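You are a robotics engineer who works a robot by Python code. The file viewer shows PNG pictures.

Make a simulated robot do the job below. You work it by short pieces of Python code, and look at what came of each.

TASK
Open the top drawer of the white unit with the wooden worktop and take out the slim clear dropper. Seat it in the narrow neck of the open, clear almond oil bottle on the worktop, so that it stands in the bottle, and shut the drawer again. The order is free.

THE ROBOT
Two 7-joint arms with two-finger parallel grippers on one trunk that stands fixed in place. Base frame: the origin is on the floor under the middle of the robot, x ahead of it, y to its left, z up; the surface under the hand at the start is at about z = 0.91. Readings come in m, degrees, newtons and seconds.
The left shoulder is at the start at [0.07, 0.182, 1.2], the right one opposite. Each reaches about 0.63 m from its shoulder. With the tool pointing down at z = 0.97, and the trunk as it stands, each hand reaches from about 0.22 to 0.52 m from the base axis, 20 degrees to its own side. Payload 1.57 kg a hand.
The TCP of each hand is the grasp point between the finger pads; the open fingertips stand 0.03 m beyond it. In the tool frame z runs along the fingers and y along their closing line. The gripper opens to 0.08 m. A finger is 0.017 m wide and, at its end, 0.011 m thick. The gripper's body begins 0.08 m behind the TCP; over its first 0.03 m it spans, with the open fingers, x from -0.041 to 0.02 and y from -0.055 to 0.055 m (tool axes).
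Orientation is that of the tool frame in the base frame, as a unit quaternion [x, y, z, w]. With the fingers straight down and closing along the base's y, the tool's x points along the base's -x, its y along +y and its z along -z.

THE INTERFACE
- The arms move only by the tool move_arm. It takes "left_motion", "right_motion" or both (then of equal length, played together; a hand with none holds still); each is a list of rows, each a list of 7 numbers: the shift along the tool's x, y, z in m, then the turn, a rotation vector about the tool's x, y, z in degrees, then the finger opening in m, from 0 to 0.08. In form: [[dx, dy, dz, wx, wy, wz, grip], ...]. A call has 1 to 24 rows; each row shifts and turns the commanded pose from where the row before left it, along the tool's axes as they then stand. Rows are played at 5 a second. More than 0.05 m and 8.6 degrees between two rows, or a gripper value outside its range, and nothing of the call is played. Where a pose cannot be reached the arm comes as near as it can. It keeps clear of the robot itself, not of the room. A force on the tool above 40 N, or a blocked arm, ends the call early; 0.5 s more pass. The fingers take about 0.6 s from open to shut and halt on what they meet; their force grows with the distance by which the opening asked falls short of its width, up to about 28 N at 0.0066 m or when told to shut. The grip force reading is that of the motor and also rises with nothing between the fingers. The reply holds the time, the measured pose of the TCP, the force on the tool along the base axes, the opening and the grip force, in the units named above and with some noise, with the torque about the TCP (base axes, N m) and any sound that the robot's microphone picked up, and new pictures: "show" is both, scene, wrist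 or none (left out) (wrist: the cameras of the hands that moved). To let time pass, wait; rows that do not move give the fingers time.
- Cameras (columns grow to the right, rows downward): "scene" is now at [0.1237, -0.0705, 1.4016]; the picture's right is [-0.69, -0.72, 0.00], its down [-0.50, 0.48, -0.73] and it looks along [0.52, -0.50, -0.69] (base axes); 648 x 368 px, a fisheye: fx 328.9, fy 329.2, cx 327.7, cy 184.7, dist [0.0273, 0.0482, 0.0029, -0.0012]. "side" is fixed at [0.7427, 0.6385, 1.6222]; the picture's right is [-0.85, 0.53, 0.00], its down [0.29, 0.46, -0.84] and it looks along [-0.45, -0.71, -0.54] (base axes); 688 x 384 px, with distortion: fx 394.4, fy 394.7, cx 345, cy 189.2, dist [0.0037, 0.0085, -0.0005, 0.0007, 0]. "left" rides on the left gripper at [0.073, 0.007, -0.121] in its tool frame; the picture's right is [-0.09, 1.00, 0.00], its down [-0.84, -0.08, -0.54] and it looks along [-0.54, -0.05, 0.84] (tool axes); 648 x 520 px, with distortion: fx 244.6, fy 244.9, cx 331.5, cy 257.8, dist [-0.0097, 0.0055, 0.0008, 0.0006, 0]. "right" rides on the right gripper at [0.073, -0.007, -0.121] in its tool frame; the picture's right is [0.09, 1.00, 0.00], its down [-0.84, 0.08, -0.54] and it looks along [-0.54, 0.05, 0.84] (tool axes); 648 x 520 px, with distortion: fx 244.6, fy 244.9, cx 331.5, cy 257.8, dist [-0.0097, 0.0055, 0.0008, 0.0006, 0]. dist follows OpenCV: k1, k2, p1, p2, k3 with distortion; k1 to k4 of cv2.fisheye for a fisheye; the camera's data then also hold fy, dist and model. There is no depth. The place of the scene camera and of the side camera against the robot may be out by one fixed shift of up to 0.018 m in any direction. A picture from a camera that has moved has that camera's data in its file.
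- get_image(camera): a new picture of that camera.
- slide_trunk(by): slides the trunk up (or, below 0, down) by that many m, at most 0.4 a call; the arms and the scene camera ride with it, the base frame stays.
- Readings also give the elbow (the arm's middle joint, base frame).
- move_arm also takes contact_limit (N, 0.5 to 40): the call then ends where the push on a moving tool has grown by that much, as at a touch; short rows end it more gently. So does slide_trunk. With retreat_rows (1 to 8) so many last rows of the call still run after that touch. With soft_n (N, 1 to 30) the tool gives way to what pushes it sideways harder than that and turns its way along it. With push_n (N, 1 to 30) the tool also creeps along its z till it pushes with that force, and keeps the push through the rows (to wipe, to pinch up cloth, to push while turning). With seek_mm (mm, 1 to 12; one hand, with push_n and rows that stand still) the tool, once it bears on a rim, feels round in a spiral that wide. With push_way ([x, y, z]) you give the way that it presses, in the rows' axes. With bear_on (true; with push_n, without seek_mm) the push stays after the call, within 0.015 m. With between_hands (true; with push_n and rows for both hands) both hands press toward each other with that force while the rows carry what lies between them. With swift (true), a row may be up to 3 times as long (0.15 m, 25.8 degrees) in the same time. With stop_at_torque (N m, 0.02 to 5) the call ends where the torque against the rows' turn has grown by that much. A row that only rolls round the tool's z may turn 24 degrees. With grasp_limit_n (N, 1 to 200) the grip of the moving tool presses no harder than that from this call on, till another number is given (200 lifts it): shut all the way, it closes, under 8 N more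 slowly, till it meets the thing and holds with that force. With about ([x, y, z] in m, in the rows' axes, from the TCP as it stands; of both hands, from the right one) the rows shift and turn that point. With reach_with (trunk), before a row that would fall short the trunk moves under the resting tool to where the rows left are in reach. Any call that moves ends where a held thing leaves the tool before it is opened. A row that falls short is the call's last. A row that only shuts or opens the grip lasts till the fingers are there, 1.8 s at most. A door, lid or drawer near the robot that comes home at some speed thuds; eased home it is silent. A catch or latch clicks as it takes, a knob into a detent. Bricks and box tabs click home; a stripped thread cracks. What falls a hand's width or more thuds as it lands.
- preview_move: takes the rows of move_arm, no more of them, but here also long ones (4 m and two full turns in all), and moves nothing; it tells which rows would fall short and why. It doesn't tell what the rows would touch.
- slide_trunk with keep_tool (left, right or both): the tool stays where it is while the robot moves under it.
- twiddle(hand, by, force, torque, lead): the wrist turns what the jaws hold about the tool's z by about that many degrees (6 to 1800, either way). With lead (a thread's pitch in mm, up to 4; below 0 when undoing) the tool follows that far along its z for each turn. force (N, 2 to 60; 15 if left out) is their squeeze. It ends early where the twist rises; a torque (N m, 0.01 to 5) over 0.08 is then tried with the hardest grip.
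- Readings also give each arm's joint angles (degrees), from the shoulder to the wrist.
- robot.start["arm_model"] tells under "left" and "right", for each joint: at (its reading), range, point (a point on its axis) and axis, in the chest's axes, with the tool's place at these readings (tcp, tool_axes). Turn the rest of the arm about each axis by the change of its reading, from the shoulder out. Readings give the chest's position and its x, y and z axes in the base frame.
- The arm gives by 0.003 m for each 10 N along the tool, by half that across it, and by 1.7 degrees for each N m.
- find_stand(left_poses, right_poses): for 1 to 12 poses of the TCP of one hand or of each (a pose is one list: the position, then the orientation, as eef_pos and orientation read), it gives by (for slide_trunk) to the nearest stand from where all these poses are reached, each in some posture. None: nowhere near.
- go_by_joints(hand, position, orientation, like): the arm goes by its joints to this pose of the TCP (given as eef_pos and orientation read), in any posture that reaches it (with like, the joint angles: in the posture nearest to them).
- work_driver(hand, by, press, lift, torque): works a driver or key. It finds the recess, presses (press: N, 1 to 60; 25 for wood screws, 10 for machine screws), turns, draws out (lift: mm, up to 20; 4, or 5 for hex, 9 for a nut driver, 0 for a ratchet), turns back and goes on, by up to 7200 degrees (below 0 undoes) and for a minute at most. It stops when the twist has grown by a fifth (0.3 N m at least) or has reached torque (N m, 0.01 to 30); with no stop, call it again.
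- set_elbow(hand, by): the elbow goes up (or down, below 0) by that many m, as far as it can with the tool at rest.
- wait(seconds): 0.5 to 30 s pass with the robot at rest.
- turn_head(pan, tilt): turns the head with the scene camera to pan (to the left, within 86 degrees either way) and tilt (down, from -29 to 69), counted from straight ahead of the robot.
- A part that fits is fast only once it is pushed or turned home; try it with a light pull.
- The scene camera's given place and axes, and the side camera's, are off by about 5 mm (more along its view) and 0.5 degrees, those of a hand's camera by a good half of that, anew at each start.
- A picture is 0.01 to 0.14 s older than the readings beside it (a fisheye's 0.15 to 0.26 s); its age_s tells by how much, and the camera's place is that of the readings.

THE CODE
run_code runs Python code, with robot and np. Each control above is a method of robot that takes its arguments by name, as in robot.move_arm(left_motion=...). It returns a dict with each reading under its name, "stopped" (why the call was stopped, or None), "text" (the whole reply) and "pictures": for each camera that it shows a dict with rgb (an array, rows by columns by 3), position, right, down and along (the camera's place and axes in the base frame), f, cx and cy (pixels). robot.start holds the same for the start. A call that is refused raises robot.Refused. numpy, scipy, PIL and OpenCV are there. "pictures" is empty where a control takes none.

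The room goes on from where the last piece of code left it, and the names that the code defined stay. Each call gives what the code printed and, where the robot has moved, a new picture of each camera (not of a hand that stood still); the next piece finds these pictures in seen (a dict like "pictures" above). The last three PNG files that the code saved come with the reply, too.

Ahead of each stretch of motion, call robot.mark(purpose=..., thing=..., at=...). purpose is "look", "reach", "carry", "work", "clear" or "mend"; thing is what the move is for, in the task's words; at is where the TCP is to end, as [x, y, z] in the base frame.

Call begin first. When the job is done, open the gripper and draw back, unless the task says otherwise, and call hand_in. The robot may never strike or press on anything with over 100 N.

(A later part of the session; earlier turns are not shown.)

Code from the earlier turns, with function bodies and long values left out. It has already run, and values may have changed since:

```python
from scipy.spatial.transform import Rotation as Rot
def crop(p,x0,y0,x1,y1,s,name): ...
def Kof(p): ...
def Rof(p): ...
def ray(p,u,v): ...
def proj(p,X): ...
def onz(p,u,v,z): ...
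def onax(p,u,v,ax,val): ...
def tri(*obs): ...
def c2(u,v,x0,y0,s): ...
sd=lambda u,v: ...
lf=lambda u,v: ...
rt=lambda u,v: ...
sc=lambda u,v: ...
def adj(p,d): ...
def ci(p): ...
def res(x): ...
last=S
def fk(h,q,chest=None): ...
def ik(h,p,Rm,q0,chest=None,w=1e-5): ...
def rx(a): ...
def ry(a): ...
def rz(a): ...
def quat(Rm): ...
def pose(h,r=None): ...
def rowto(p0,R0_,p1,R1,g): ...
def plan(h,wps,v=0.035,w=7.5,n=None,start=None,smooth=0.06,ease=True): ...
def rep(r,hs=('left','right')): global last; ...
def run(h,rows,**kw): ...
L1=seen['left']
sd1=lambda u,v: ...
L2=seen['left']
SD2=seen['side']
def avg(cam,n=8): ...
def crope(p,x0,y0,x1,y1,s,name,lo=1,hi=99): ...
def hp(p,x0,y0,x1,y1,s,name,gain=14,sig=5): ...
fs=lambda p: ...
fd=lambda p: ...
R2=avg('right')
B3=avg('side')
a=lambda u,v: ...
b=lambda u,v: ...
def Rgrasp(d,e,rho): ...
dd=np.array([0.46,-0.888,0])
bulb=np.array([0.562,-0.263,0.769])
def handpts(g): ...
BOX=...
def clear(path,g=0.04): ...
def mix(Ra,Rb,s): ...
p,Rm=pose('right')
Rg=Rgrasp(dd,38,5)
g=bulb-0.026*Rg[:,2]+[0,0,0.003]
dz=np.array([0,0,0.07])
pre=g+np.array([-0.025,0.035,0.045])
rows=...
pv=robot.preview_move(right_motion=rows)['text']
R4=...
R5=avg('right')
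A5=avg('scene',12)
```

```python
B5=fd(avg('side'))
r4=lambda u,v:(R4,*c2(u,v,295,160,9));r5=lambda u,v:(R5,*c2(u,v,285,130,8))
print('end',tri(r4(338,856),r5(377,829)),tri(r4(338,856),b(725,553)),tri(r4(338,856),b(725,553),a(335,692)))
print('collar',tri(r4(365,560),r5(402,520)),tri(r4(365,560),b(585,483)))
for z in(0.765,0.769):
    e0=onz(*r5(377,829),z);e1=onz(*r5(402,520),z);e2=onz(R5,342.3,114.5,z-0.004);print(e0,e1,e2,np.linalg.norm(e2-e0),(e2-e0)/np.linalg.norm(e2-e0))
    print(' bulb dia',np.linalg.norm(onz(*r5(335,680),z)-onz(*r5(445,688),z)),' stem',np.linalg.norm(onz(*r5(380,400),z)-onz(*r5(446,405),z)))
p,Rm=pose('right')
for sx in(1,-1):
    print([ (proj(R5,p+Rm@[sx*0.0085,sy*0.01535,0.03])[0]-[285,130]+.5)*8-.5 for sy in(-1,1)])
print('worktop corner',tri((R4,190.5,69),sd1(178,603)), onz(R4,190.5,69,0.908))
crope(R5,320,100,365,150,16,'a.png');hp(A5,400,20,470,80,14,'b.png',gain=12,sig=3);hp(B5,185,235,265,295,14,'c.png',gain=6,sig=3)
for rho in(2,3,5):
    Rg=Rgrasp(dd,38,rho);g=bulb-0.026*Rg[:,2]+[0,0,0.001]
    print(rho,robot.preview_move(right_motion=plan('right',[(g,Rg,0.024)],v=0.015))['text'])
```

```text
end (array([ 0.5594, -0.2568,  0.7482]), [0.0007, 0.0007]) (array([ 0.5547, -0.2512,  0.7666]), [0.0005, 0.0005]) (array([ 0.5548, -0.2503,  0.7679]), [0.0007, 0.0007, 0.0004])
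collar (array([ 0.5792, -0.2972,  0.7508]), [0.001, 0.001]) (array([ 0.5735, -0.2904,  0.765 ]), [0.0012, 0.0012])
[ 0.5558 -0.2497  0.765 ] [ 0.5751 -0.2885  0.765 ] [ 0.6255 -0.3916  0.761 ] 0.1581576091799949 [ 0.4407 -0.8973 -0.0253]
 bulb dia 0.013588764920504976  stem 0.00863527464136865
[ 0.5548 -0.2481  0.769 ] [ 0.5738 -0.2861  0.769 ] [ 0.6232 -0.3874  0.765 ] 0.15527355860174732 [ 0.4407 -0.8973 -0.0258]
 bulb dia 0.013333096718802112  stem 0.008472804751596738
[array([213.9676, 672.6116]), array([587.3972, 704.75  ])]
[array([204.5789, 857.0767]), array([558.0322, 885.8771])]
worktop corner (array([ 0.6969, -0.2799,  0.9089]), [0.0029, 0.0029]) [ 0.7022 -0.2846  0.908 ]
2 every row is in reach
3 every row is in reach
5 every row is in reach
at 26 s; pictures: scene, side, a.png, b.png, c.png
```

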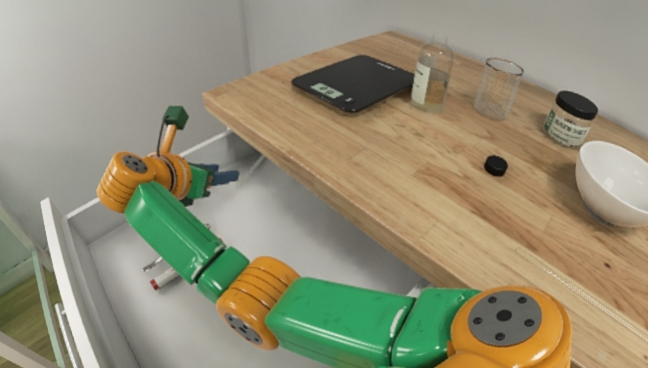

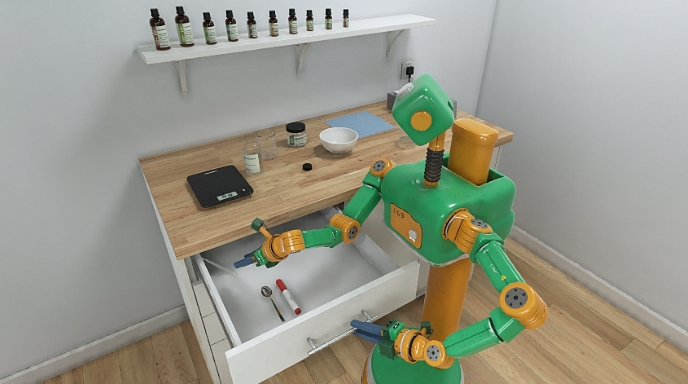

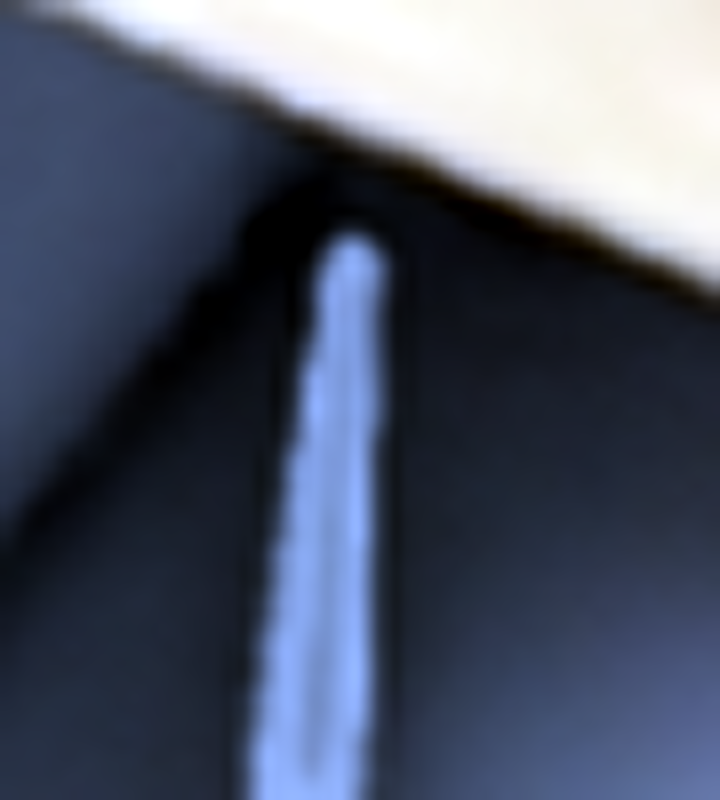

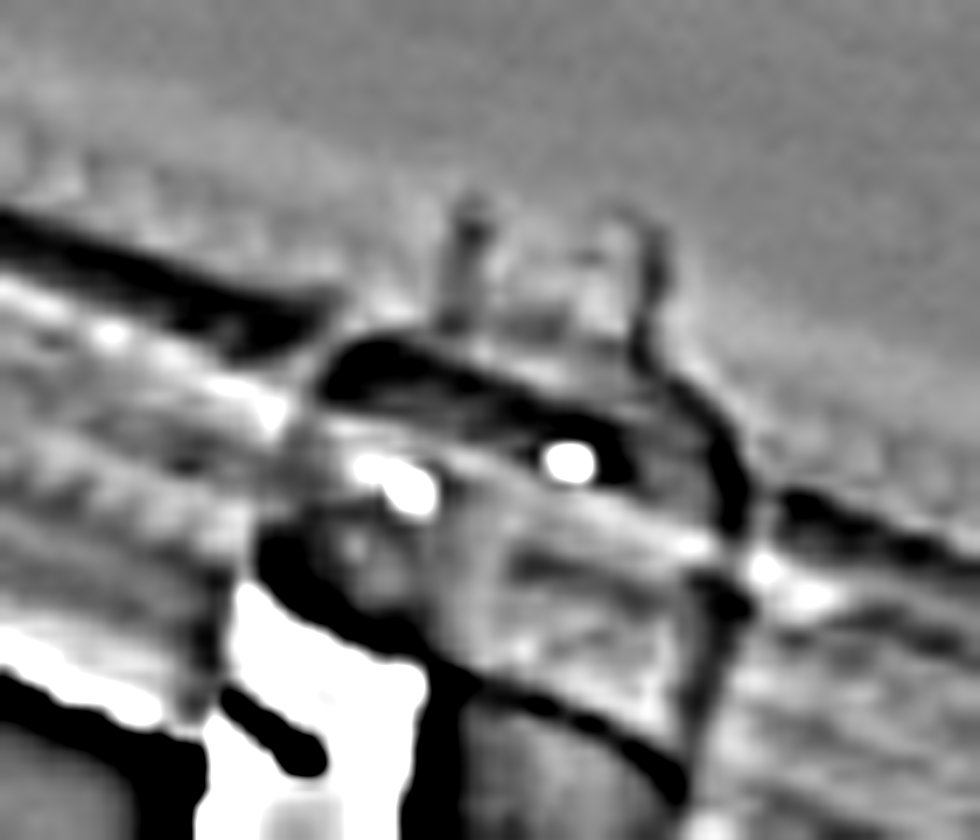

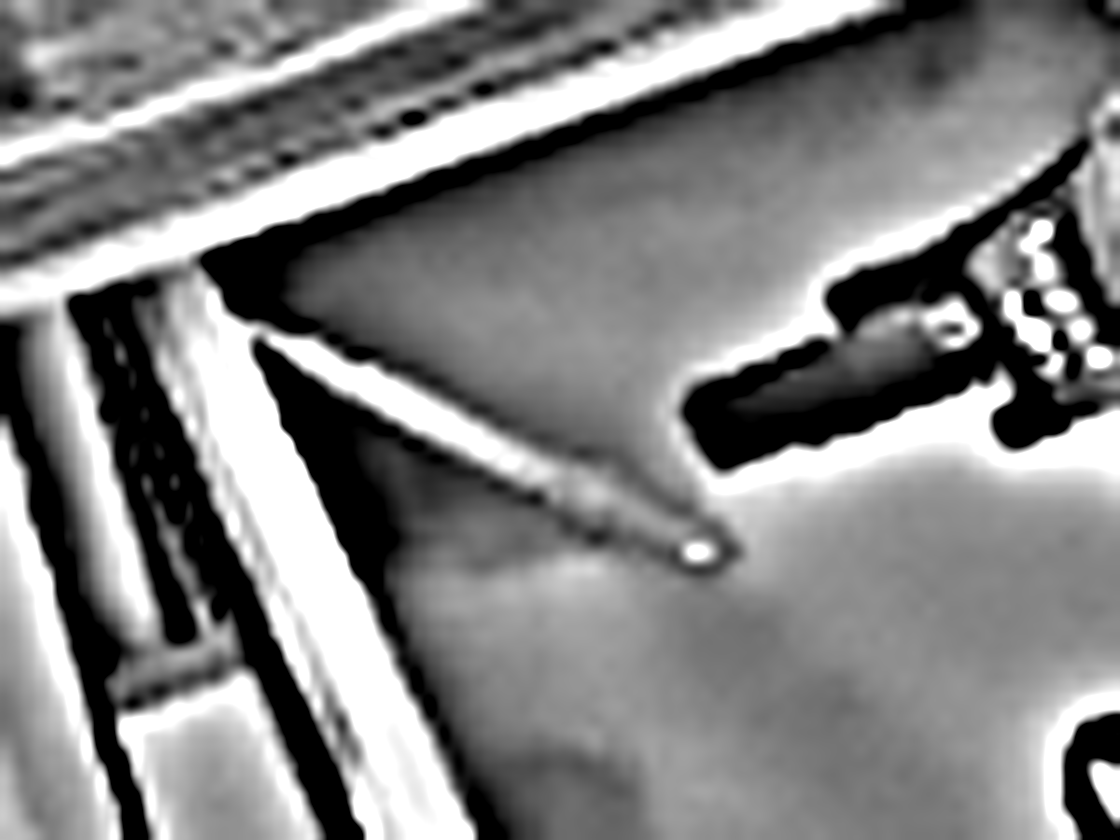

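```python
dd=np.array([0.442,-0.897,0]);Rg=Rgrasp(dd,38,2)
end=np.array([0.5562,-0.2484,0.760])
corner=end+0.019*dd
g=corner-Rg@[-0.0085,0,0.03];print(g)
robot.mark(purpose='reach',thing='slim clear dropper',at=g.tolist())
rows=plan('right',[(g+[-0.002,0.004,0.022],Rg,0.027),(g+[0,0,0.008],Rg,0.026)],v=0.015)
print(robot.preview_move(right_motion=rows)['text'])
r=run('right',rows);R6=robot.get_image(camera='right')['pictures']['right']
crope(R6,285,130,395,280,8,'a.png')
```

```text
[ 0.5557 -0.2493  0.7852]
every row is in reach
t: 27.4
right_eef_pos: [0.5558, -0.2518, 0.7917]
right_orientation: [0.758, -0.482, 0.38, 0.22]
right_wrist_force: [0.7, -0.5, -0.3]
right_wrist_torque: [-0.04, -0.01, 0.01]
right_finger_gap: 0.0274
right_gripper_force: 0.0
right_joint angles: [75.5, -10.3, -2.3, 7.9, 127.5, 72.7, 87.0]
right_elbow: [0.2832, -0.1417, 0.9649]
right joints allow a turn about the tool's z of: [80.0, -260.0]
trunk travel left (down, up): [-0.639, 0.301]
chest position: [0.0024, 0.0001, 0.9995]
head pan, tilt: [-43.8, 43.2]
at 27 s; pictures: scene, right, side, a.png
```

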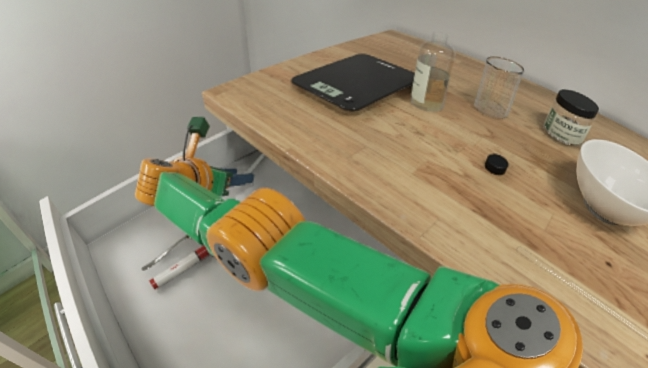

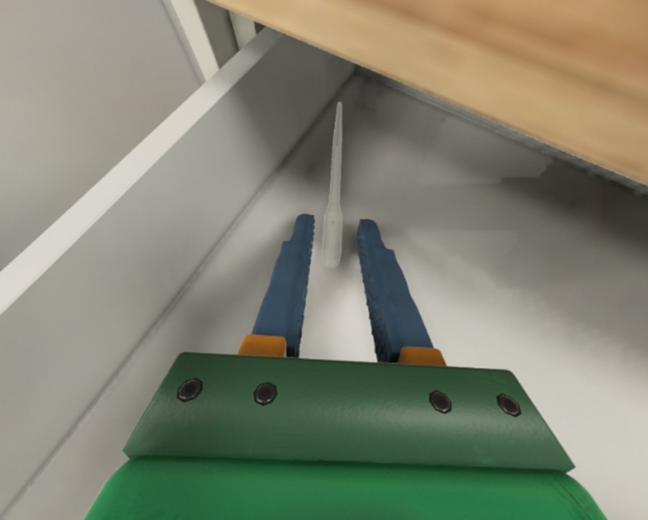

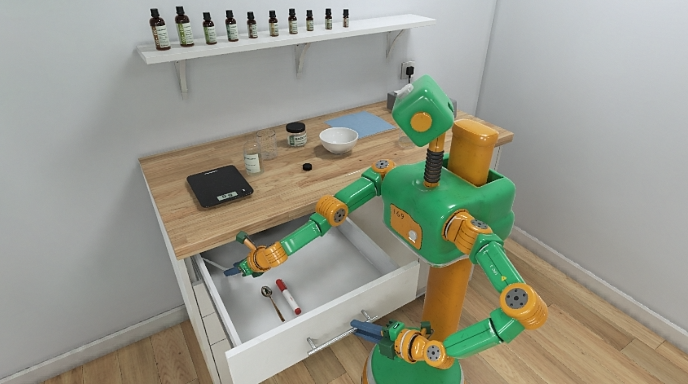

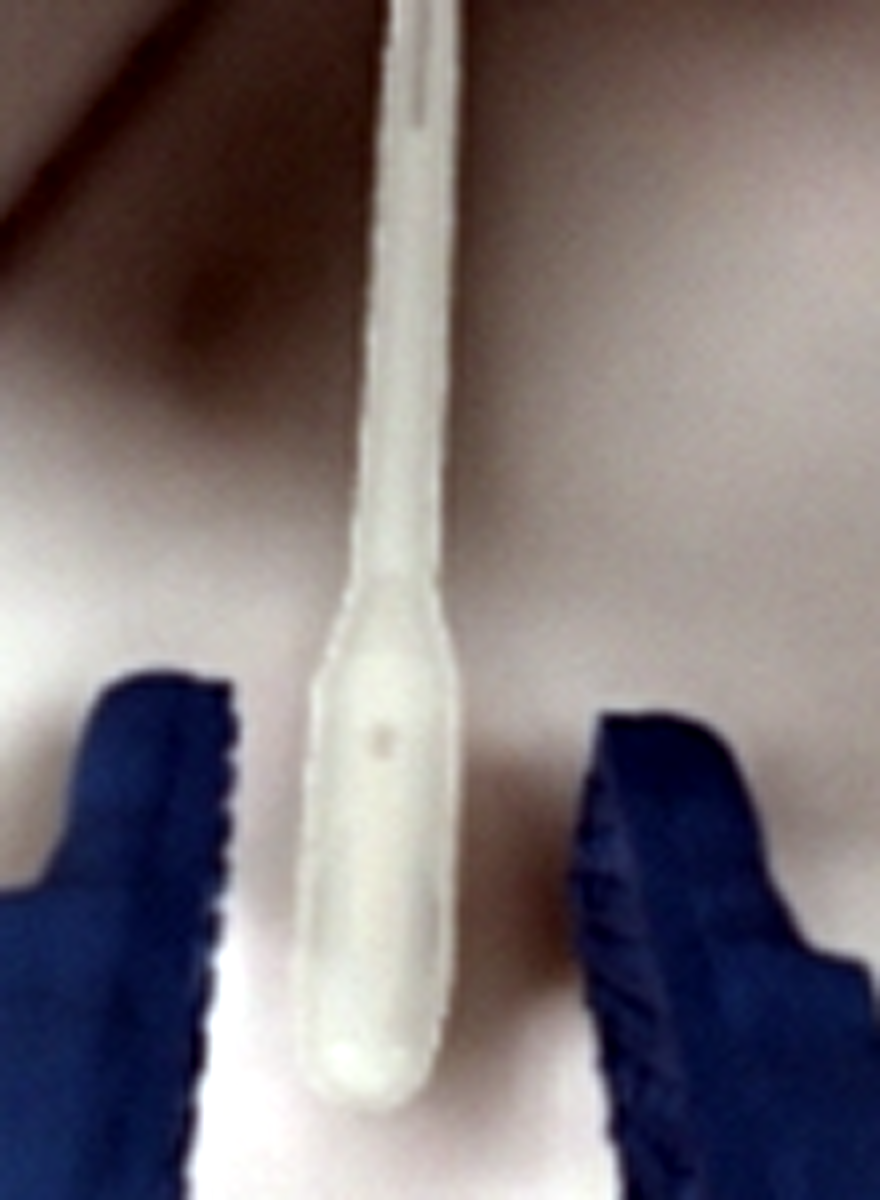

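```python
p,Rm=pose('right')
def brow(Rm,d,g): return [float(x) for x in Rm.T@np.array(d,float)]+[0,0,0,g]
rows=[brow(Rm,[0,0.0008,-0.0018],0.026)]*3+[brow(Rm,[0,0,-0.001],0.026)]*7
print(robot.preview_move(right_motion=rows)['text'])
r=run('right',rows,contact_limit=2.5)
```

```text
right hand would fall short: row 3 (row 3: the arm is stretched; short by 0.004 m and 0.0 degrees; the last pose is in reach with the trunk moved by -0.05 m; with reach_with the robot looks for a place from which the rows are in reach)
t: 31.6
right_eef_pos: [0.555, -0.2462, 0.7847]
right_orientation: [0.759, -0.483, 0.379, 0.217]
right_wrist_force: [-0.4, -0.4, 1.3]
right_wrist_torque: [-0.02, 0.0, -0.03]
right_finger_gap: 0.0249
right_gripper_force: 0.4
right_joint angles: [70.5, -10.9, -1.8, 16.7, 126.9, 75.3, 84.3]
right_elbow: [0.2797, -0.1405, 0.9448]
right joints allow a turn about the tool's z of: [90.0, -260.0]
trunk travel left (down, up): [-0.636, 0.304]
chest position: [0.0025, 0.0007, 0.9975]
head pan, tilt: [-43.8, 43.2]
stopped in row 10 (right hand): the force on the tool changed by as much as was asked; the commanded pose now lies on the row's line, as far along as the tool got
at 32 s; pictures: scene, right, side
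```

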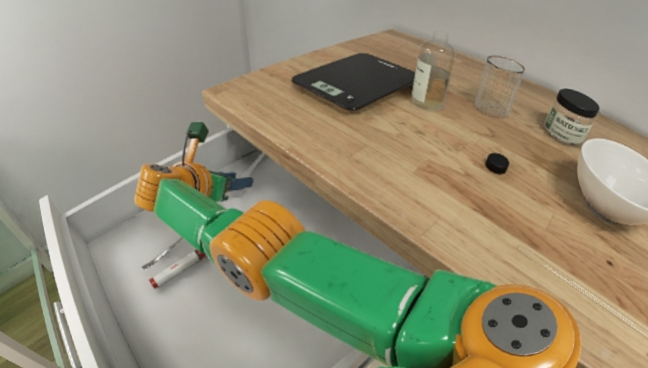

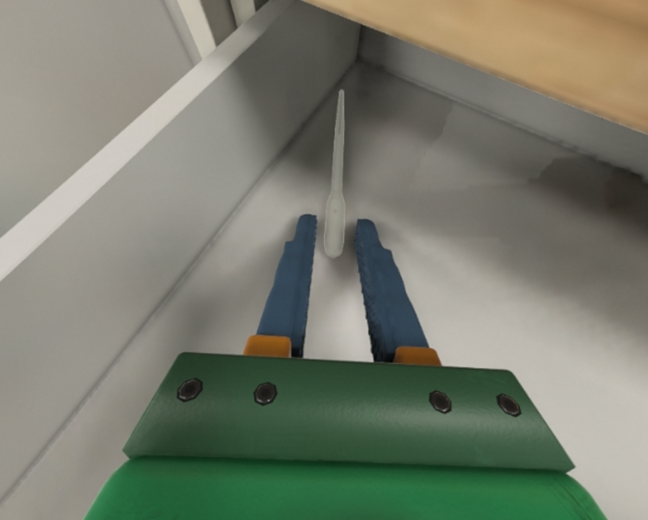

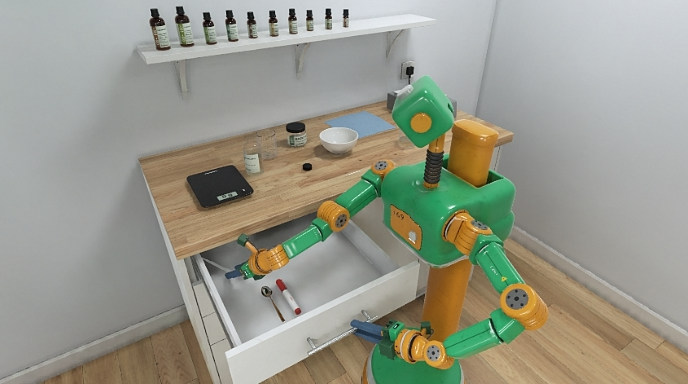

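```python
r=run('right',[[0,0,0,0,0,0,0.0]],grasp_limit_n=10)
R7=avg('right');crope(R7,285,80,395,280,6,'a.png');P7=pose('right')
```

```text
t: 33.4
right_eef_pos: [0.5538, -0.2482, 0.785]
right_orientation: [0.76, -0.48, 0.381, 0.217]
right_wrist_force: [0.0, -0.1, -0.1]
right_mean force: [-0.05, -0.12, 0.86]
right_wrist_torque: [0.0, -0.02, 0.04]
right_finger_gap: 0.0121
right_gripper_force: 8.6
right_joint angles: [66.7, -10.5, -2.5, 24.5, 127.8, 77.4, 80.4]
right_elbow: [0.2746, -0.14, 0.9323]
right joints allow a turn about the tool's z of: [90.0, -260.0]
trunk travel left (down, up): [-0.636, 0.304]
chest position: [0.0026, 0.0008, 0.9957]
head pan, tilt: [-43.8, 43.2]
at 33 s; pictures: scene, right, side, a.png
```

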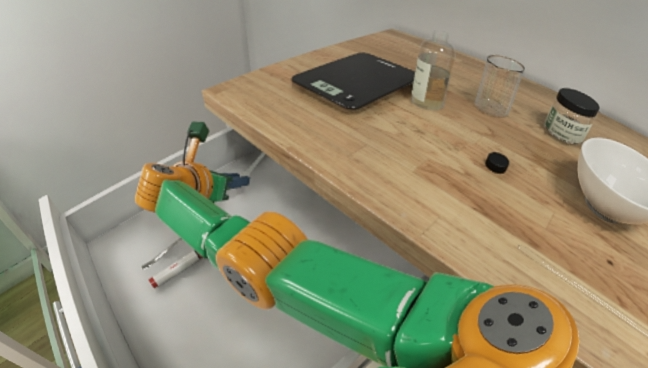

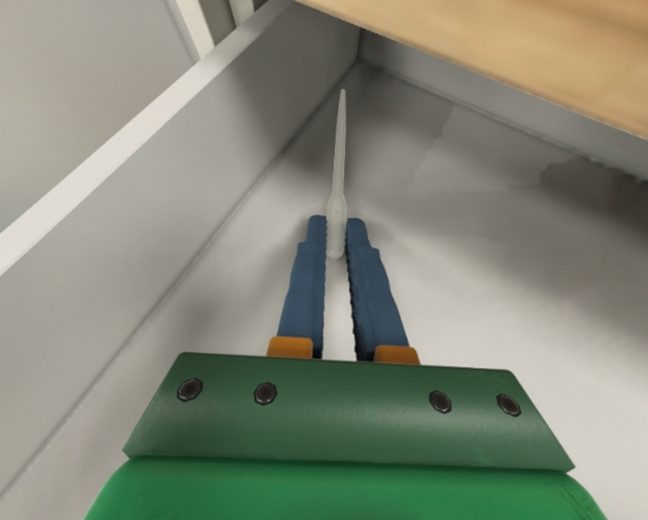

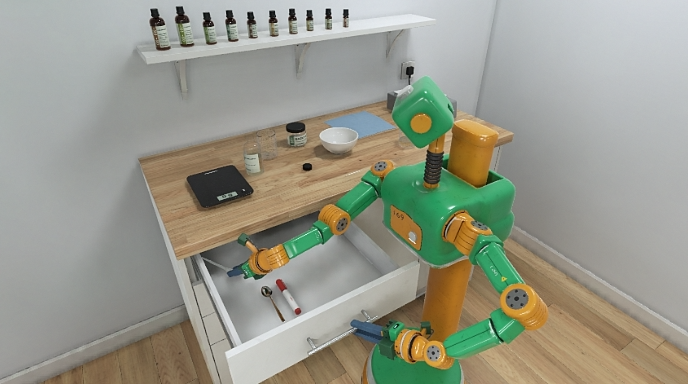

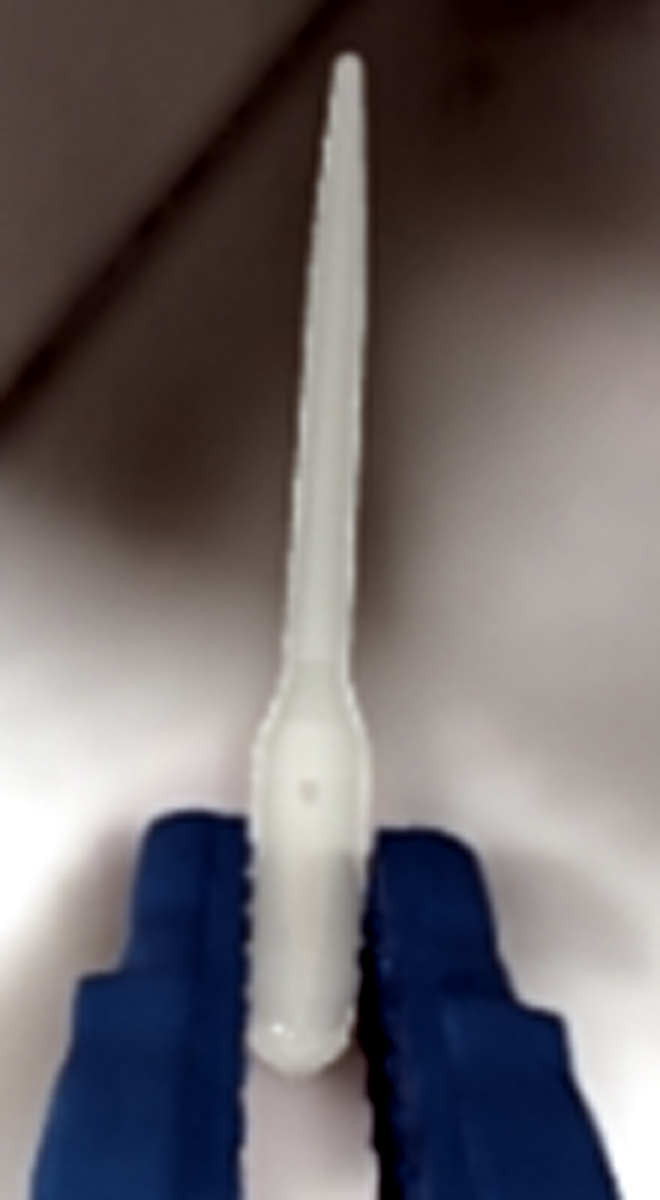

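```python
r7=lambda u,v:(R7,*c2(u,v,285,80,6))
tipw=onz(*r7(348,56),0.762);endw=onz(*r7(299,1074),0.767);print(tipw,endw,np.linalg.norm(tipw-endw))
tipT=P7[1].T@(tipw-P7[0]);endT=P7[1].T@(endw-P7[0]);print(tipT,endT,np.degrees(np.arctan2((tipT-endT)[0],(tipT-endT)[2])))
oA5=(fs(A5),*c2(560,225,400,20,14));oL2=(L2,*c2(250,500,40,40,12));oL1=(L1,*c2(250,540,40,90,10));oB=(fd(B3),*c2(325,260,230,120,16))
print(tri(oA5,oL2,oL1),tri(oA5,oL2,oL1,oB),tri(oA5,oB))
def Rins(head,e=36):
    hv=np.array([np.cos(np.radians(head)),np.sin(np.radians(head)),0]);e=np.radians(e);dn=np.array([0,0,-1.])
    z=np.cos(e)*dn+np.sin(e)*hv;x=np.sin(e)*dn-np.cos(e)*hv;return np.stack([x,np.cross(z,x),z],1)
neck=np.array([0.362,-0.56,1.05])
for ch in(1.2,1.25):
  for head,q7 in[(-10,120),(-20,130),(-30,140),(-45,150),(-70,-150),(-90,-130)]:
    Ri=Rins(head);q=np.array([110,30,60,50,20,70,q7],float)
    for z in(0.02,-0.12):
        q,er=ik('right',neck+[0,0,z]-Ri@tipT,Ri,q,ch);print(ch,head,z,q.round(0),round(er,4),fk('right',q,ch)[2][3])
```

```text
[ 0.6241 -0.3934  0.762 ] [ 0.5517 -0.2502  0.767 ] 0.16049574431958485
[0.0813 0.0026 0.1412] [-0.0135  0.0034  0.0117] 36.22720610966565
(array([ 0.3614, -0.5527,  1.045 ]), [0.0008, 0.0005, 0.0013]) (array([ 0.3611, -0.5555,  1.047 ]), [0.0028, 0.0014, 0.0023, 0.0054]) (array([ 0.3594, -0.5533,  1.0487]), [0.0038, 0.0038])
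1.2 -10 0.02 [143.  49.  89.  12.  73.  91. 126.] 0.0102 [ 0.1463 -0.3607  1.3017]
1.2 -10 -0.12 [128.  40. 105.  55.  79.  72.  94.] 0.0 [ 0.1935 -0.3393  1.2896]
1.2 -20 0.02 [144.  41.  99.  24.  59.  85. 132.] 0.0 [ 0.1594 -0.342   1.3205]
1.2 -20 -0.12 [138.  35. 113.  68.  68.  56. 100.] 0.0 [ 0.1879 -0.3238  1.3185]
1.2 -30 0.02 [144.  29.  97.  43.  59.  76. 134.] 0.0 [ 0.178  -0.3073  1.344 ]
1.2 -30 -0.12 [137.  28. 112.  76.  72.  49. 106.] 0.0 [ 0.2009 -0.3035  1.327 ]
1.2 -45 0.02 [139.  20.  94.  54.  59.  70. 147.] 0.0 [ 0.2003 -0.276   1.3491]
1.2 -45 -0.12 [131.  19. 111.  83.  76.  43. 121.] 0.0 [ 0.2259 -0.2725  1.3245]
1.2 -70 0.02 [ 138.   16.  107.   49.   31.   64. -172.] 0.0 [ 0.2102 -0.2612  1.3487]
1.2 -70 -0.12 [ 135.   16.  126.   80.   26.   28. -172.] 0.0 [ 0.2237 -0.2609  1.3347]
1.2 -90 0.02 [ 124.   28.   85.   12.   47.   88. -142.] 0.0023 [ 0.219  -0.3042  1.3043]
1.2 -90 -0.12 [ 103.   37.   91.    2.   53.   82. -129.] 0.0283 [ 0.2255 -0.3323  1.2347]
1.25 -10 0.02 [141.  44. 104.  31.  61.  82. 115.] 0.0 [ 0.1612 -0.3501  1.3573]
1.25 -10 -0.12 [131.  46. 120.  59.  68.  58.  89.] 0.0 [ 0.1806 -0.3525  1.3321]
1.25 -20 0.02 [143.  33. 103.  51.  61.  72. 117.] 0.0 [ 0.1766 -0.3191  1.3838]
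1.25 -20 -0.12 [133.  39. 120.  71.  72.  49.  92.] 0.0 [ 0.1904 -0.3355  1.3498]
1.25 -30 0.02 [141.  25. 102.  61.  63.  65. 123.] 0.0 [ 0.19   -0.2951  1.3944]
1.25 -30 -0.12 [133.  33. 120.  79.  78.  42.  97.] 0.0 [ 0.2038 -0.3172  1.3588]
1.25 -45 0.02 [136.  17. 100.  69.  64.  59. 138.] 0.0 [ 0.2124 -0.2655  1.3942]
1.25 -45 -0.12 [125.  22. 117.  85.  88.  37. 110.] 0.0 [ 0.234  -0.2835  1.3538]
1.25 -70 0.02 [ 139.   13.  116.   65.   26.   49. -172.] 0.0 [ 0.2122 -0.2518  1.4014]
1.25 -70 -0.12 [ 129.   20.  132.   82.   27.   18. -172.] 0.0 [ 0.2324 -0.2732  1.3654]
1.25 -90 0.02 [ 119.   14.   94.   46.   45.   70. -151.] 0.0 [ 0.2499 -0.2567  1.35  ]
1.25 -90 -0.12 [ 104.    9.  107.   67.   54.   45. -154.] 0.0 [ 0.2771 -0.2369  1.2945]
at 33 s; pictures: none, as the robot has not moved
```

```python
def Rtool(head,lean,roll):
    return Rins(head,lean)@rz(roll-180)
def dclear(path):
    X=np.concatenate([p+np.linspace(endT,tipT,10)@R_.T for p,R_ in path])
    return {k:round(float(np.linalg.norm(np.maximum(0,np.maximum(np.array(a)-X,X-np.array(b))),axis=1).min()),3) for k,(a,b) in BOX.items()}
BOX['front']=([0.135,0.068,0.73],[0.68,0.09,0.866]);BOX['wallnear']=([0.16,-0.4,0.7],[0.18,0.07,0.84])
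p,Rm=pose('right');Ri=Rins(-25);ready=np.array([0.335,-0.43,0.945])-Ri@tipT;print(ready)
print(np.degrees(Rot.from_matrix(Rtool(-64,52,0).T@Rm).magnitude()))
wps=[(p+[-0.012,0.018,0.022],Rm,0),([0.46,-0.16,0.89],Rtool(-45,42,20),0),([0.385,-0.155,1.02],Rtool(-15,38,85),0),([0.34,-0.25,1.10],Rtool(-15,38,140),0),(ready,Ri,0)]
plan('right',wps,n=100,smooth=0.04);print(clear(plan.path[6:],0.012));print(dclear(plan.path[6:]))
rows=plan('right',wps,w=8.0,v=0.03,smooth=0.04);print(len(rows))
q=np.array(last['right_joint angles'])
for i,(pp,RR) in enumerate(plan.path):
    q,e=ik('right',pp,RR,q)
    if i%3==0 or i==len(rows)-1: print('   ',q.round(0),round(e,3),fk('right',q)[2][3],pp+RR@tipT)
print(robot.preview_move(right_motion=plan('right',wps,n=24,smooth=0.04))['text'])
lp=np.array([0.3645,0.1352,0.8025]);lR=Rot.from_quat([-0.093,0.816,-0.554,0.139]).as_matrix()
print(robot.preview_move(left_motion=[brow(lR,[0,-0.02,0],0)]*20)['text'])
```

```text
[ 0.3183 -0.425   1.107 ]
2.107272194412452
{'top': 0.061, 'scale': 0.162, 'bottle': 0.082, 'glass': 0.176, 'floor': 0.032, 'wallfar': 0.077, 'things': 0.052, 'bowl': 0.155, 'front': 0.13, 'wallnear': 0.197}
{'top': 0.0, 'scale': 0.072, 'bottle': 0.098, 'glass': 0.187, 'floor': 0.03, 'wallfar': 0.033, 'things': 0.053, 'bowl': 0.205, 'front': 0.225, 'wallnear': 0.188}
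26
    [ 63. -11.  -3.  34. 128.  82.  76.] 0.0 [ 0.2711 -0.1348  0.9188] [ 0.6181 -0.3859  0.7711]
    [ 51. -18.  -5.  76. 128. 101.  57.] 0.0 [ 0.2456 -0.109   0.8837] [ 0.5792 -0.3338  0.8086]
    [ 51. -23.  -7.  99. 128. 115.  50.] 0.014 [ 0.2393 -0.0917  0.8863] [ 0.5342 -0.2887  0.8444]
    [ 51. -23.  -6. 115. 131. 115.  62.] 0.069 [ 0.2394 -0.092   0.8863] [ 0.4833 -0.2734  0.8816]
    [ 56. -23.  -3. 124. 132. 115.  77.] 0.107 [ 0.2486 -0.093   0.901 ] [ 0.4398 -0.2678  0.9141]
    [132. -23.  72.  75.  84. 115.  73.] 0.072 [ 0.2225 -0.1132  1.1397] [ 0.3975 -0.2921  0.9299]
    [133. -23.  65.  86.  81. 115.  84.] 0.037 [ 0.2164 -0.1122  1.1455] [ 0.3647 -0.3122  0.945 ]
    [129. -17.  56.  91.  82. 113.  96.] 0.0 [ 0.2286 -0.1321  1.1406] [ 0.3446 -0.3656  0.9447]
    [133.   0.  58.  75.  85. 109. 117.] 0.0 [ 0.2215 -0.1995  1.1538] [ 0.3356 -0.4212  0.9446]
    [134.   3.  59.  71.  86. 108. 121.] 0.0 [ 0.2181 -0.211   1.1551] [ 0.335 -0.43   0.945]
right hand would fall short: row 5, 6, 7, 8, 9, 10, 11, 12, 13, 14, 15, 16, 22, 23, 24 (row 5: the arm would meet the robot's body; short by 0.006 m and 1.0 degrees; another posture of the arm reaches the last pose; with reach_with the robot looks for a place from which the rows are in reach)
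left hand would fall short: row 17, 18, 19, 20 (row 17: the arm would meet the other arm; short by 0.011 m and 0.0 degrees; the last pose is in reach with the trunk moved by 0.05 m; with reach_with the robot looks for a place from which the rows are in reach)
at 33 s; pictures: scene, side
```

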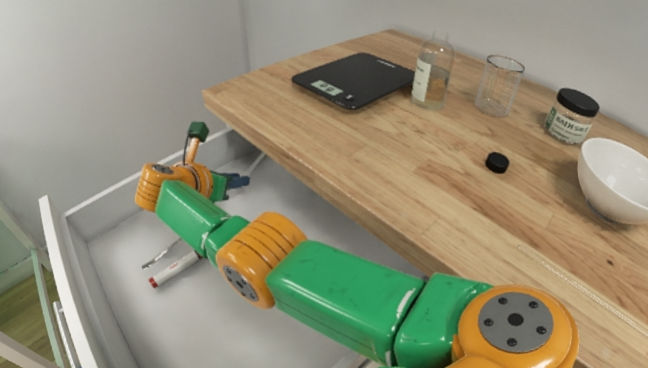

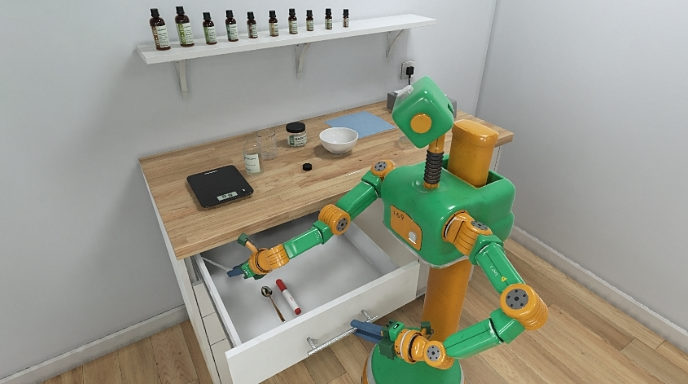

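```python
p,Rm=pose('right');up=np.array([0,0,0.07])
wA=[(p+[-0.012,0.012,0.02],Rm,0),([0.465,-0.185,0.86],Rtool(-20,48,0),0)]
plan('right',wA,n=50);print(clear(plan.path[8:],0.012));print(dclear(plan.path[8:]))
rowsA=plan('right',wA,v=0.022,w=6.5);pathA=plan.path
ready=np.array([0.345,-0.45,0.95])-Ri@tipT
stB=(np.array(wA[-1][0])+up,wA[-1][1])
wB=[([0.46,-0.195,1.01],Rtool(-15,50,15),0),([0.41,-0.30,1.075],Rtool(-20,44,95),0),(ready,Ri,0)]
plan('right',wB,n=100,start=stB,smooth=0.04);print(clear(plan.path,0.012));print(dclear(plan.path))
rowsB=plan('right',wB,start=stB,w=8.2,v=0.03,smooth=0.04);pathB=plan.path;print(len(rowsA),len(rowsB))
q=np.array(last['right_joint angles'])
for path,ch in((pathA,0.997),(pathB,1.067)):
  for i,(pp,RR) in enumerate(path):
    q,e=ik('right',pp,RR,q,ch)
    if i%3==0 or i==len(path)-1: print('   ',q.round(0),round(e,3),fk('right',q,ch)[2][3],pp+RR@tipT)
print(robot.preview_move(right_motion=rowsA+plan('right',wB,start=stB,n=24-len(rowsA),ease=False))['text'])
```

```text
{'top': 0.054, 'scale': 0.169, 'bottle': 0.306, 'glass': 0.406, 'floor': 0.02, 'wallfar': 0.066, 'things': 0.041, 'bowl': 0.306, 'front': 0.127, 'wallnear': 0.165}
{'top': 0.049, 'scale': 0.12, 'bottle': 0.292, 'glass': 0.408, 'floor': 0.022, 'wallfar': 0.01, 'things': 0.056, 'bowl': 0.416, 'front': 0.256, 'wallnear': 0.284}
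{'top': 0.066, 'scale': 0.132, 'bottle': 0.066, 'glass': 0.161, 'floor': 0.145, 'wallfar': 0.157, 'things': 0.124, 'bowl': 0.159, 'front': 0.195, 'wallnear': 0.211}
{'top': 0.031, 'scale': 0.019, 'bottle': 0.078, 'glass': 0.17, 'floor': 0.138, 'wallfar': 0.063, 'things': 0.133, 'bowl': 0.215, 'front': 0.261, 'wallnear': 0.205}
10 26
    [ 65. -11.  -3.  29. 128.  80.  79.] 0.0 [ 0.273  -0.1382  0.928 ] [ 0.6199 -0.3892  0.7689]
    [ 46. -12.  -6.  75. 132.  91.  50.] 0.0 [ 0.2376 -0.1327  0.865 ] [ 0.6191 -0.3495  0.7946]
    [ 36. -11.  -9. 103. 144.  99.  26.] 0.0 [ 0.2135 -0.1389  0.8373] [ 0.621  -0.292   0.8125]
    [ 34.  -9.  -8. 118. 154. 107.  12.] 0.0 [ 0.2079 -0.1453  0.8309] [ 0.6138 -0.2419  0.8259]
    [ 36.  -9.  -7. 119. 154. 109.  12.] 0.0 [ 0.2148 -0.1439  0.9072] [ 0.6127 -0.2446  0.9094]
    [ 52. -20.   7. 121. 144. 115.   5.] 0.0 [ 0.2444 -0.1098  0.9561] [ 0.6008 -0.2707  0.9761]
    [ 60. -23.  16. 121. 136. 115.  17.] 0.006 [ 0.2558 -0.1023  0.9831] [ 0.565  -0.327   0.9833]
    [ 70. -23.  26. 118. 130. 115.  29.] 0.011 [ 0.2687 -0.1055  1.0163] [ 0.5236 -0.3716  0.9785]
    [ 84. -23.  37. 115. 119. 115.  40.] 0.004 [ 0.2763 -0.109   1.0639] [ 0.4816 -0.4008  0.9696]
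    [ 93. -19.  43. 112. 113. 115.  54.] 0.0 [ 0.2802 -0.127   1.0933] [ 0.4372 -0.424   0.9586]
    [ 99. -11.  47. 108. 109. 115.  71.] 0.0 [ 0.2814 -0.1561  1.1175] [ 0.3962 -0.4397  0.9488]
    [106.  -2.  50. 100. 106. 114.  89.] 0.0 [ 0.2755 -0.1898  1.1421] [ 0.3653 -0.4464  0.9448]
    [113.   7.  53.  89. 103. 113. 109.] 0.0 [ 0.2614 -0.2248  1.1643] [ 0.3469 -0.4495  0.9486]
    [114.   8.  53.  87. 103. 113. 113.] 0.0 [ 0.2583 -0.2306  1.1676] [ 0.345 -0.45   0.95 ]
right hand would fall short: row 12, 13, 14, 15, 16, 17, 18, 19, 20, 21, 22, 23, 24 (row 12: the arm would meet the robot's body; short by 0.007 m and 2.0 degrees; another posture of the arm reaches the last pose; with reach_with the robot looks for a place from which the rows are in reach)
at 33 s; pictures: scene, side
```

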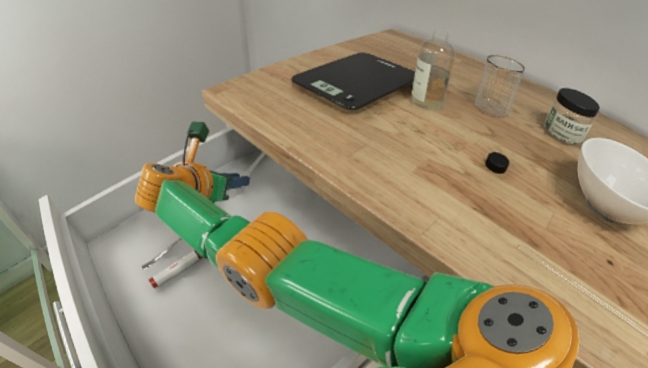

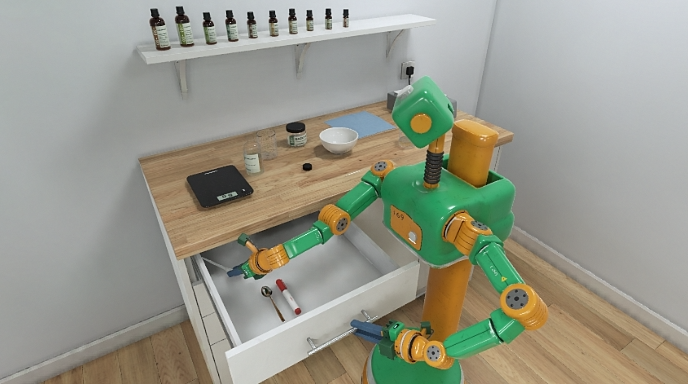

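```python
neck=np.array([0.361,-0.554,1.046])
p,Rm=pose('right')
robot.mark(purpose='carry',thing='slim clear dropper',at=ready.tolist())
rows=plan('right',[(p+[-0.014,0.016,0.026],Rm,0)],v=0.012)
print(robot.preview_move(right_motion=rows)['text'])
r=run('right',rows)
if not r['stopped'] and r['right_finger_gap']>0.009:
    rep(robot.set_elbow(hand='right',by=0.085),('right',))
```

```text
every row is in reach
t: 34.8
right_eef_pos: [0.5395, -0.2321, 0.8105]
right_orientation: [0.76, -0.48, 0.38, 0.216]
right_wrist_force: [1.1, -0.3, 0.6]
right_wrist_torque: [-0.02, 0.01, 0.01]
right_finger_gap: 0.0121
right_gripper_force: 8.8
right_joint angles: [59.3, -13.4, -3.0, 45.6, 126.5, 87.4, 70.5]
right_elbow: [0.2641, -0.1298, 0.9069]
right joints allow a turn about the tool's z of: [100.0, -250.0]
trunk travel left (down, up): [-0.636, 0.304]
chest position: [0.0025, 0.001, 0.9957]
head pan, tilt: [-43.8, 43.2]
t: 35.2
right_eef_pos: [0.5394, -0.2324, 0.8103]
right_orientation: [0.76, -0.481, 0.38, 0.216]
right_wrist_force: [-0.4, 0.1, 0.9]
right_wrist_torque: [-0.01, -0.04, 0.01]
right_finger_gap: 0.0121
right_gripper_force: 9.0
right_joint angles: [59.3, -13.4, -3.0, 45.5, 126.5, 87.4, 70.6]
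right_elbow: [0.2641, -0.1298, 0.9069]
right hand out of reach, approached as far as the arm can: row 1
trunk travel left (down, up): [-0.636, 0.304]
chest position: [0.0025, 0.0009, 0.9957]
head pan, tilt: [-43.8, 43.2]
at 35 s; pictures: scene, right, side
```

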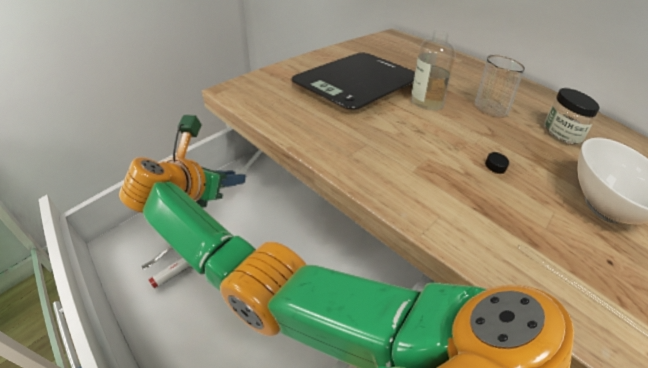

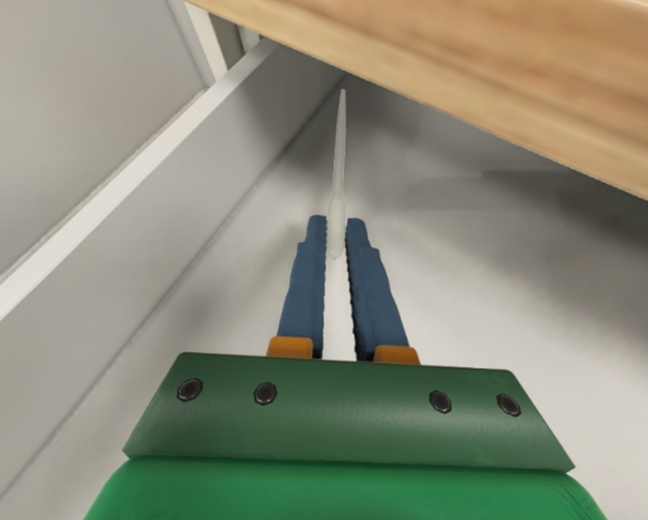

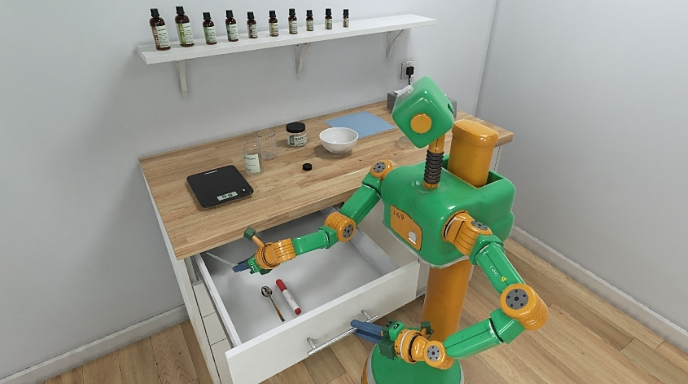

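```python
p,Rm=pose('right');up=np.array([0,0,0.08])
def bytip(t,R_): return (np.array(t)-R_@tipT,R_,0)
def sim(paths):
    q=np.array(last['right_joint angles'])
    for path,ch in paths:
      for i,(pp,RR) in enumerate(path):
        q,e=ik('right',pp,RR,q,ch)
        if i%3==0 or i==len(path)-1: print('   ',q.round(0),round(e,3),fk('right',q,ch)[2][3],pp+RR@tipT)
print('wall top',tri((R2,*c2(475,560,380,60,4)),(fd(SD2),*c2(1045,238,190,195,6))), onax(R2,*c2(300,530,380,60,4),0,0.17))
wA=[bytip([0.605,-0.25,0.815],Rtool(-42,40,0))]
plan('right',wA,n=50);print(clear(plan.path,0.012));print(dclear(plan.path))
rowsA=plan('right',wA,v=0.02,w=6.5);pathA=plan.path
ready=np.array([0.345,-0.46,0.955])-Ri@tipT
stB=(np.array(wA[-1][0])+up,wA[-1][1])
wB=[bytip([0.62,-0.26,0.965],Rtool(-30,46,5)),bytip([0.53,-0.41,0.98],Rtool(-25,42,80)),(ready,Ri,0)]
plan('right',wB,n=100,start=stB,smooth=0.03);print(clear(plan.path,0.012));print(dclear(plan.path))
rowsB=plan('right',wB,start=stB,w=8.2,v=0.03,smooth=0.03);pathB=plan.path;print(len(rowsA),len(rowsB))
sim(((pathA,0.997),(pathB,1.077)))
print(robot.preview_move(right_motion=rowsA+plan('right',wB,start=stB,n=24-len(rowsA),ease=False))['text'])
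```

```text
wall top (array([ 0.1771, -0.12  ,  0.8478]), [0.0045, 0.0045]) [ 0.17  -0.186  0.841]
{'top': 0.059, 'scale': 0.169, 'bottle': 0.316, 'glass': 0.432, 'floor': 0.023, 'wallfar': 0.065, 'things': 0.04, 'bowl': 0.398, 'front': 0.122, 'wallnear': 0.217}
{'top': 0.056, 'scale': 0.117, 'bottle': 0.287, 'glass': 0.403, 'floor': 0.025, 'wallfar': 0.022, 'things': 0.046, 'bowl': 0.458, 'front': 0.214, 'wallnear': 0.309}
{'top': 0.099, 'scale': 0.132, 'bottle': 0.06, 'glass': 0.154, 'floor': 0.164, 'wallfar': 0.146, 'things': 0.142, 'bowl': 0.163, 'front': 0.171, 'wallnear': 0.26}
{'top': 0.024, 'scale': 0.021, 'bottle': 0.068, 'glass': 0.16, 'floor': 0.137, 'wallfar': 0.065, 'things': 0.14, 'bowl': 0.215, 'front': 0.227, 'wallnear': 0.21}
8 25
    [ 59. -14.  -3.  48. 127.  88.  68.] 0.0 [ 0.2621 -0.1278  0.9071] [ 0.6098 -0.3696  0.7888]
    [ 54. -18.  -5.  69. 131.  98.  50.] 0.0 [ 0.2494 -0.1125  0.8925] [ 0.6098 -0.3164  0.801 ]
    [ 54. -22.  -6.  80. 134. 107.  38.] 0.0 [ 0.2453 -0.0976  0.8966] [ 0.606  -0.2593  0.8131]
    [ 54. -23.  -6.  81. 135. 109.  36.] 0.0 [ 0.2454 -0.0958  0.8983] [ 0.605 -0.25   0.815]
    [ 54. -22.  -6.  85. 135. 109.  33.] 0.0 [ 0.246  -0.0991  0.9766] [ 0.6086 -0.2524  0.9099]
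    [ 58. -18.  -1.  99. 139. 113.  25.] 0.0 [ 0.2573 -0.1152  0.9855] [ 0.6089 -0.2866  0.9705]
    [ 65. -16.  10.  99. 137. 115.  37.] 0.0 [ 0.27   -0.1242  1.0095] [ 0.5784 -0.3446  0.9787]
    [ 74. -14.  21.  97. 135. 115.  50.] 0.0 [ 0.2809 -0.1371  1.0397] [ 0.547  -0.3899  0.9804]
    [ 82. -12.  30.  96. 130. 115.  62.] 0.0 [ 0.2861 -0.149   1.0676] [ 0.5042 -0.4229  0.9742]
    [ 90.  -9.  39.  98. 121. 115.  72.] 0.0 [ 0.2871 -0.1597  1.0939] [ 0.4472 -0.444   0.9612]
    [ 98.  -4.  46.  97. 114. 115.  84.] 0.0 [ 0.2841 -0.1828  1.1224] [ 0.3996 -0.4539  0.9521]
    [106.   4.  50.  92. 110. 115.  99.] 0.0 [ 0.2738 -0.2151  1.1498] [ 0.364  -0.4576  0.9503]
    [112.  12.  51.  86. 107. 115. 113.] 0.0 [ 0.259  -0.2434  1.169 ] [ 0.345 -0.46   0.955]
every row is in reach
at 35 s; pictures: scene, side
```

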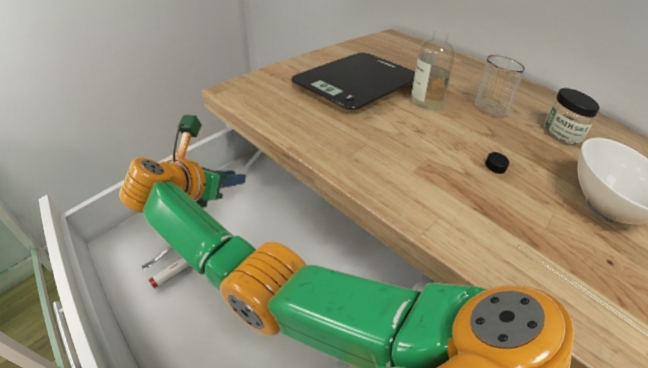

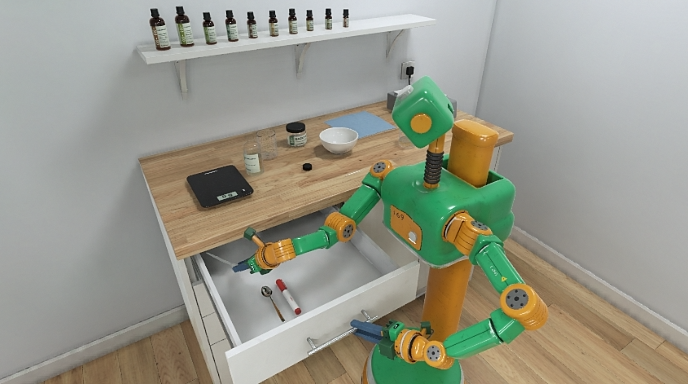

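```python
def tip(): 
    p,R_=pose('right');return p+R_@tipT
r=run('right',rowsA);print(tip())
if not r['stopped'] and tip()[1]>-0.262:
    rep(robot.slide_trunk(by=0.075,keep_tool='left'));print(tip())
    ready=np.array([0.345,-0.46,0.96])-Ri@tipT
    wB=[bytip([0.62,-0.26,0.96],Rtool(-30,46,5)),bytip([0.53,-0.41,0.982],Rtool(-25,42,80)),(ready,Ri,0)]
    rowsB=plan('right',wB,w=8.2,v=0.03,smooth=0.03,n=24,ease=False)
    mx=np.linalg.norm(np.array(rowsB)[:,3:6],axis=1).max();print(mx,dclear(plan.path))
    pv=robot.preview_move(right_motion=rowsB)['text'];print(pv)
    if 'every row' in pv and mx<8.6: r=run('right',rowsB);print(tip())
```

```text
t: 37.3
right_eef_pos: [0.4925, -0.1434, 0.8695]
right_orientation: [0.877, -0.338, 0.318, 0.122]
right_wrist_force: [0.7, 0.1, 0.1]
right_wrist_torque: [0.02, 0.0, 0.0]
right_finger_gap: 0.0121
right_gripper_force: 9.0
right_joint angles: [54.3, -19.3, -10.8, 81.7, 139.5, 111.5, 39.2]
right_elbow: [0.2494, -0.1069, 0.896]
right joints allow a turn about the tool's z of: [10.0, -200.0]
trunk travel left (down, up): [-0.636, 0.304]
chest position: [0.0024, 0.0018, 0.9984]
head pan, tilt: [-43.8, 43.2]
[ 0.6042 -0.2478  0.8132]
t: 39.0
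left_eef_pos: [0.3645, 0.1347, 0.8024]
left_orientation: [-0.093, 0.813, -0.558, 0.137]
left_wrist_force: [0.2, -2.0, 2.6]
left_wrist_torque: [-0.23, 0.0, -0.02]
left_finger_gap: 0.0114
left_gripper_force: 27.8
left_joint angles: [80.6, 61.5, -135.6, 89.8, -150.1, -43.4, -67.4]
left_elbow: [0.1836, 0.3642, 1.0366]
right_eef_pos: [0.4948, -0.1451, 0.9441]
right_orientation: [0.877, -0.338, 0.318, 0.122]
right_wrist_force: [0.2, -0.2, 0.1]
right_wrist_torque: [-0.02, -0.04, 0.0]
right_finger_gap: 0.0121
right_gripper_force: 8.5
right_joint angles: [54.5, -19.2, -10.8, 81.5, 139.6, 111.6, 39.3]
right_elbow: [0.252, -0.1087, 0.97]
trunk travel left (down, up): [-0.711, 0.229]
chest position: [0.0035, 0.0004, 1.0732]
head pan, tilt: [-43.8, 43.2]
[ 0.6065 -0.2495  0.8878]
7.868475961912344 {'top': 0.024, 'scale': 0.025, 'bottle': 0.068, 'glass': 0.16, 'floor': 0.158, 'wallfar': 0.083, 'things': 0.159, 'bowl': 0.215, 'front': 0.242, 'wallnear': 0.213}
every row is in reach
t: 44.4
right_eef_pos: [0.3282, -0.4553, 1.1243]
right_orientation: [0.204, 0.929, -0.068, 0.302]
right_wrist_force: [0.4, -0.3, 0.3]
right_wrist_torque: [0.0, 0.0, 0.0]
right_finger_gap: 0.0121
right_gripper_force: 9.5
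right_joint angles: [126.0, 5.0, 64.6, 83.3, 90.0, 100.9, 111.6]
right_elbow: [0.2389, -0.2202, 1.207]
right joints allow a turn about the tool's z of: [60.0, -280.0]
trunk travel left (down, up): [-0.711, 0.229]
chest position: [0.0024, -0.0003, 1.0724]
head pan, tilt: [-43.8, 43.2]
[ 0.3448 -0.4607  0.9623]
at 44 s; pictures: scene, right, side
```

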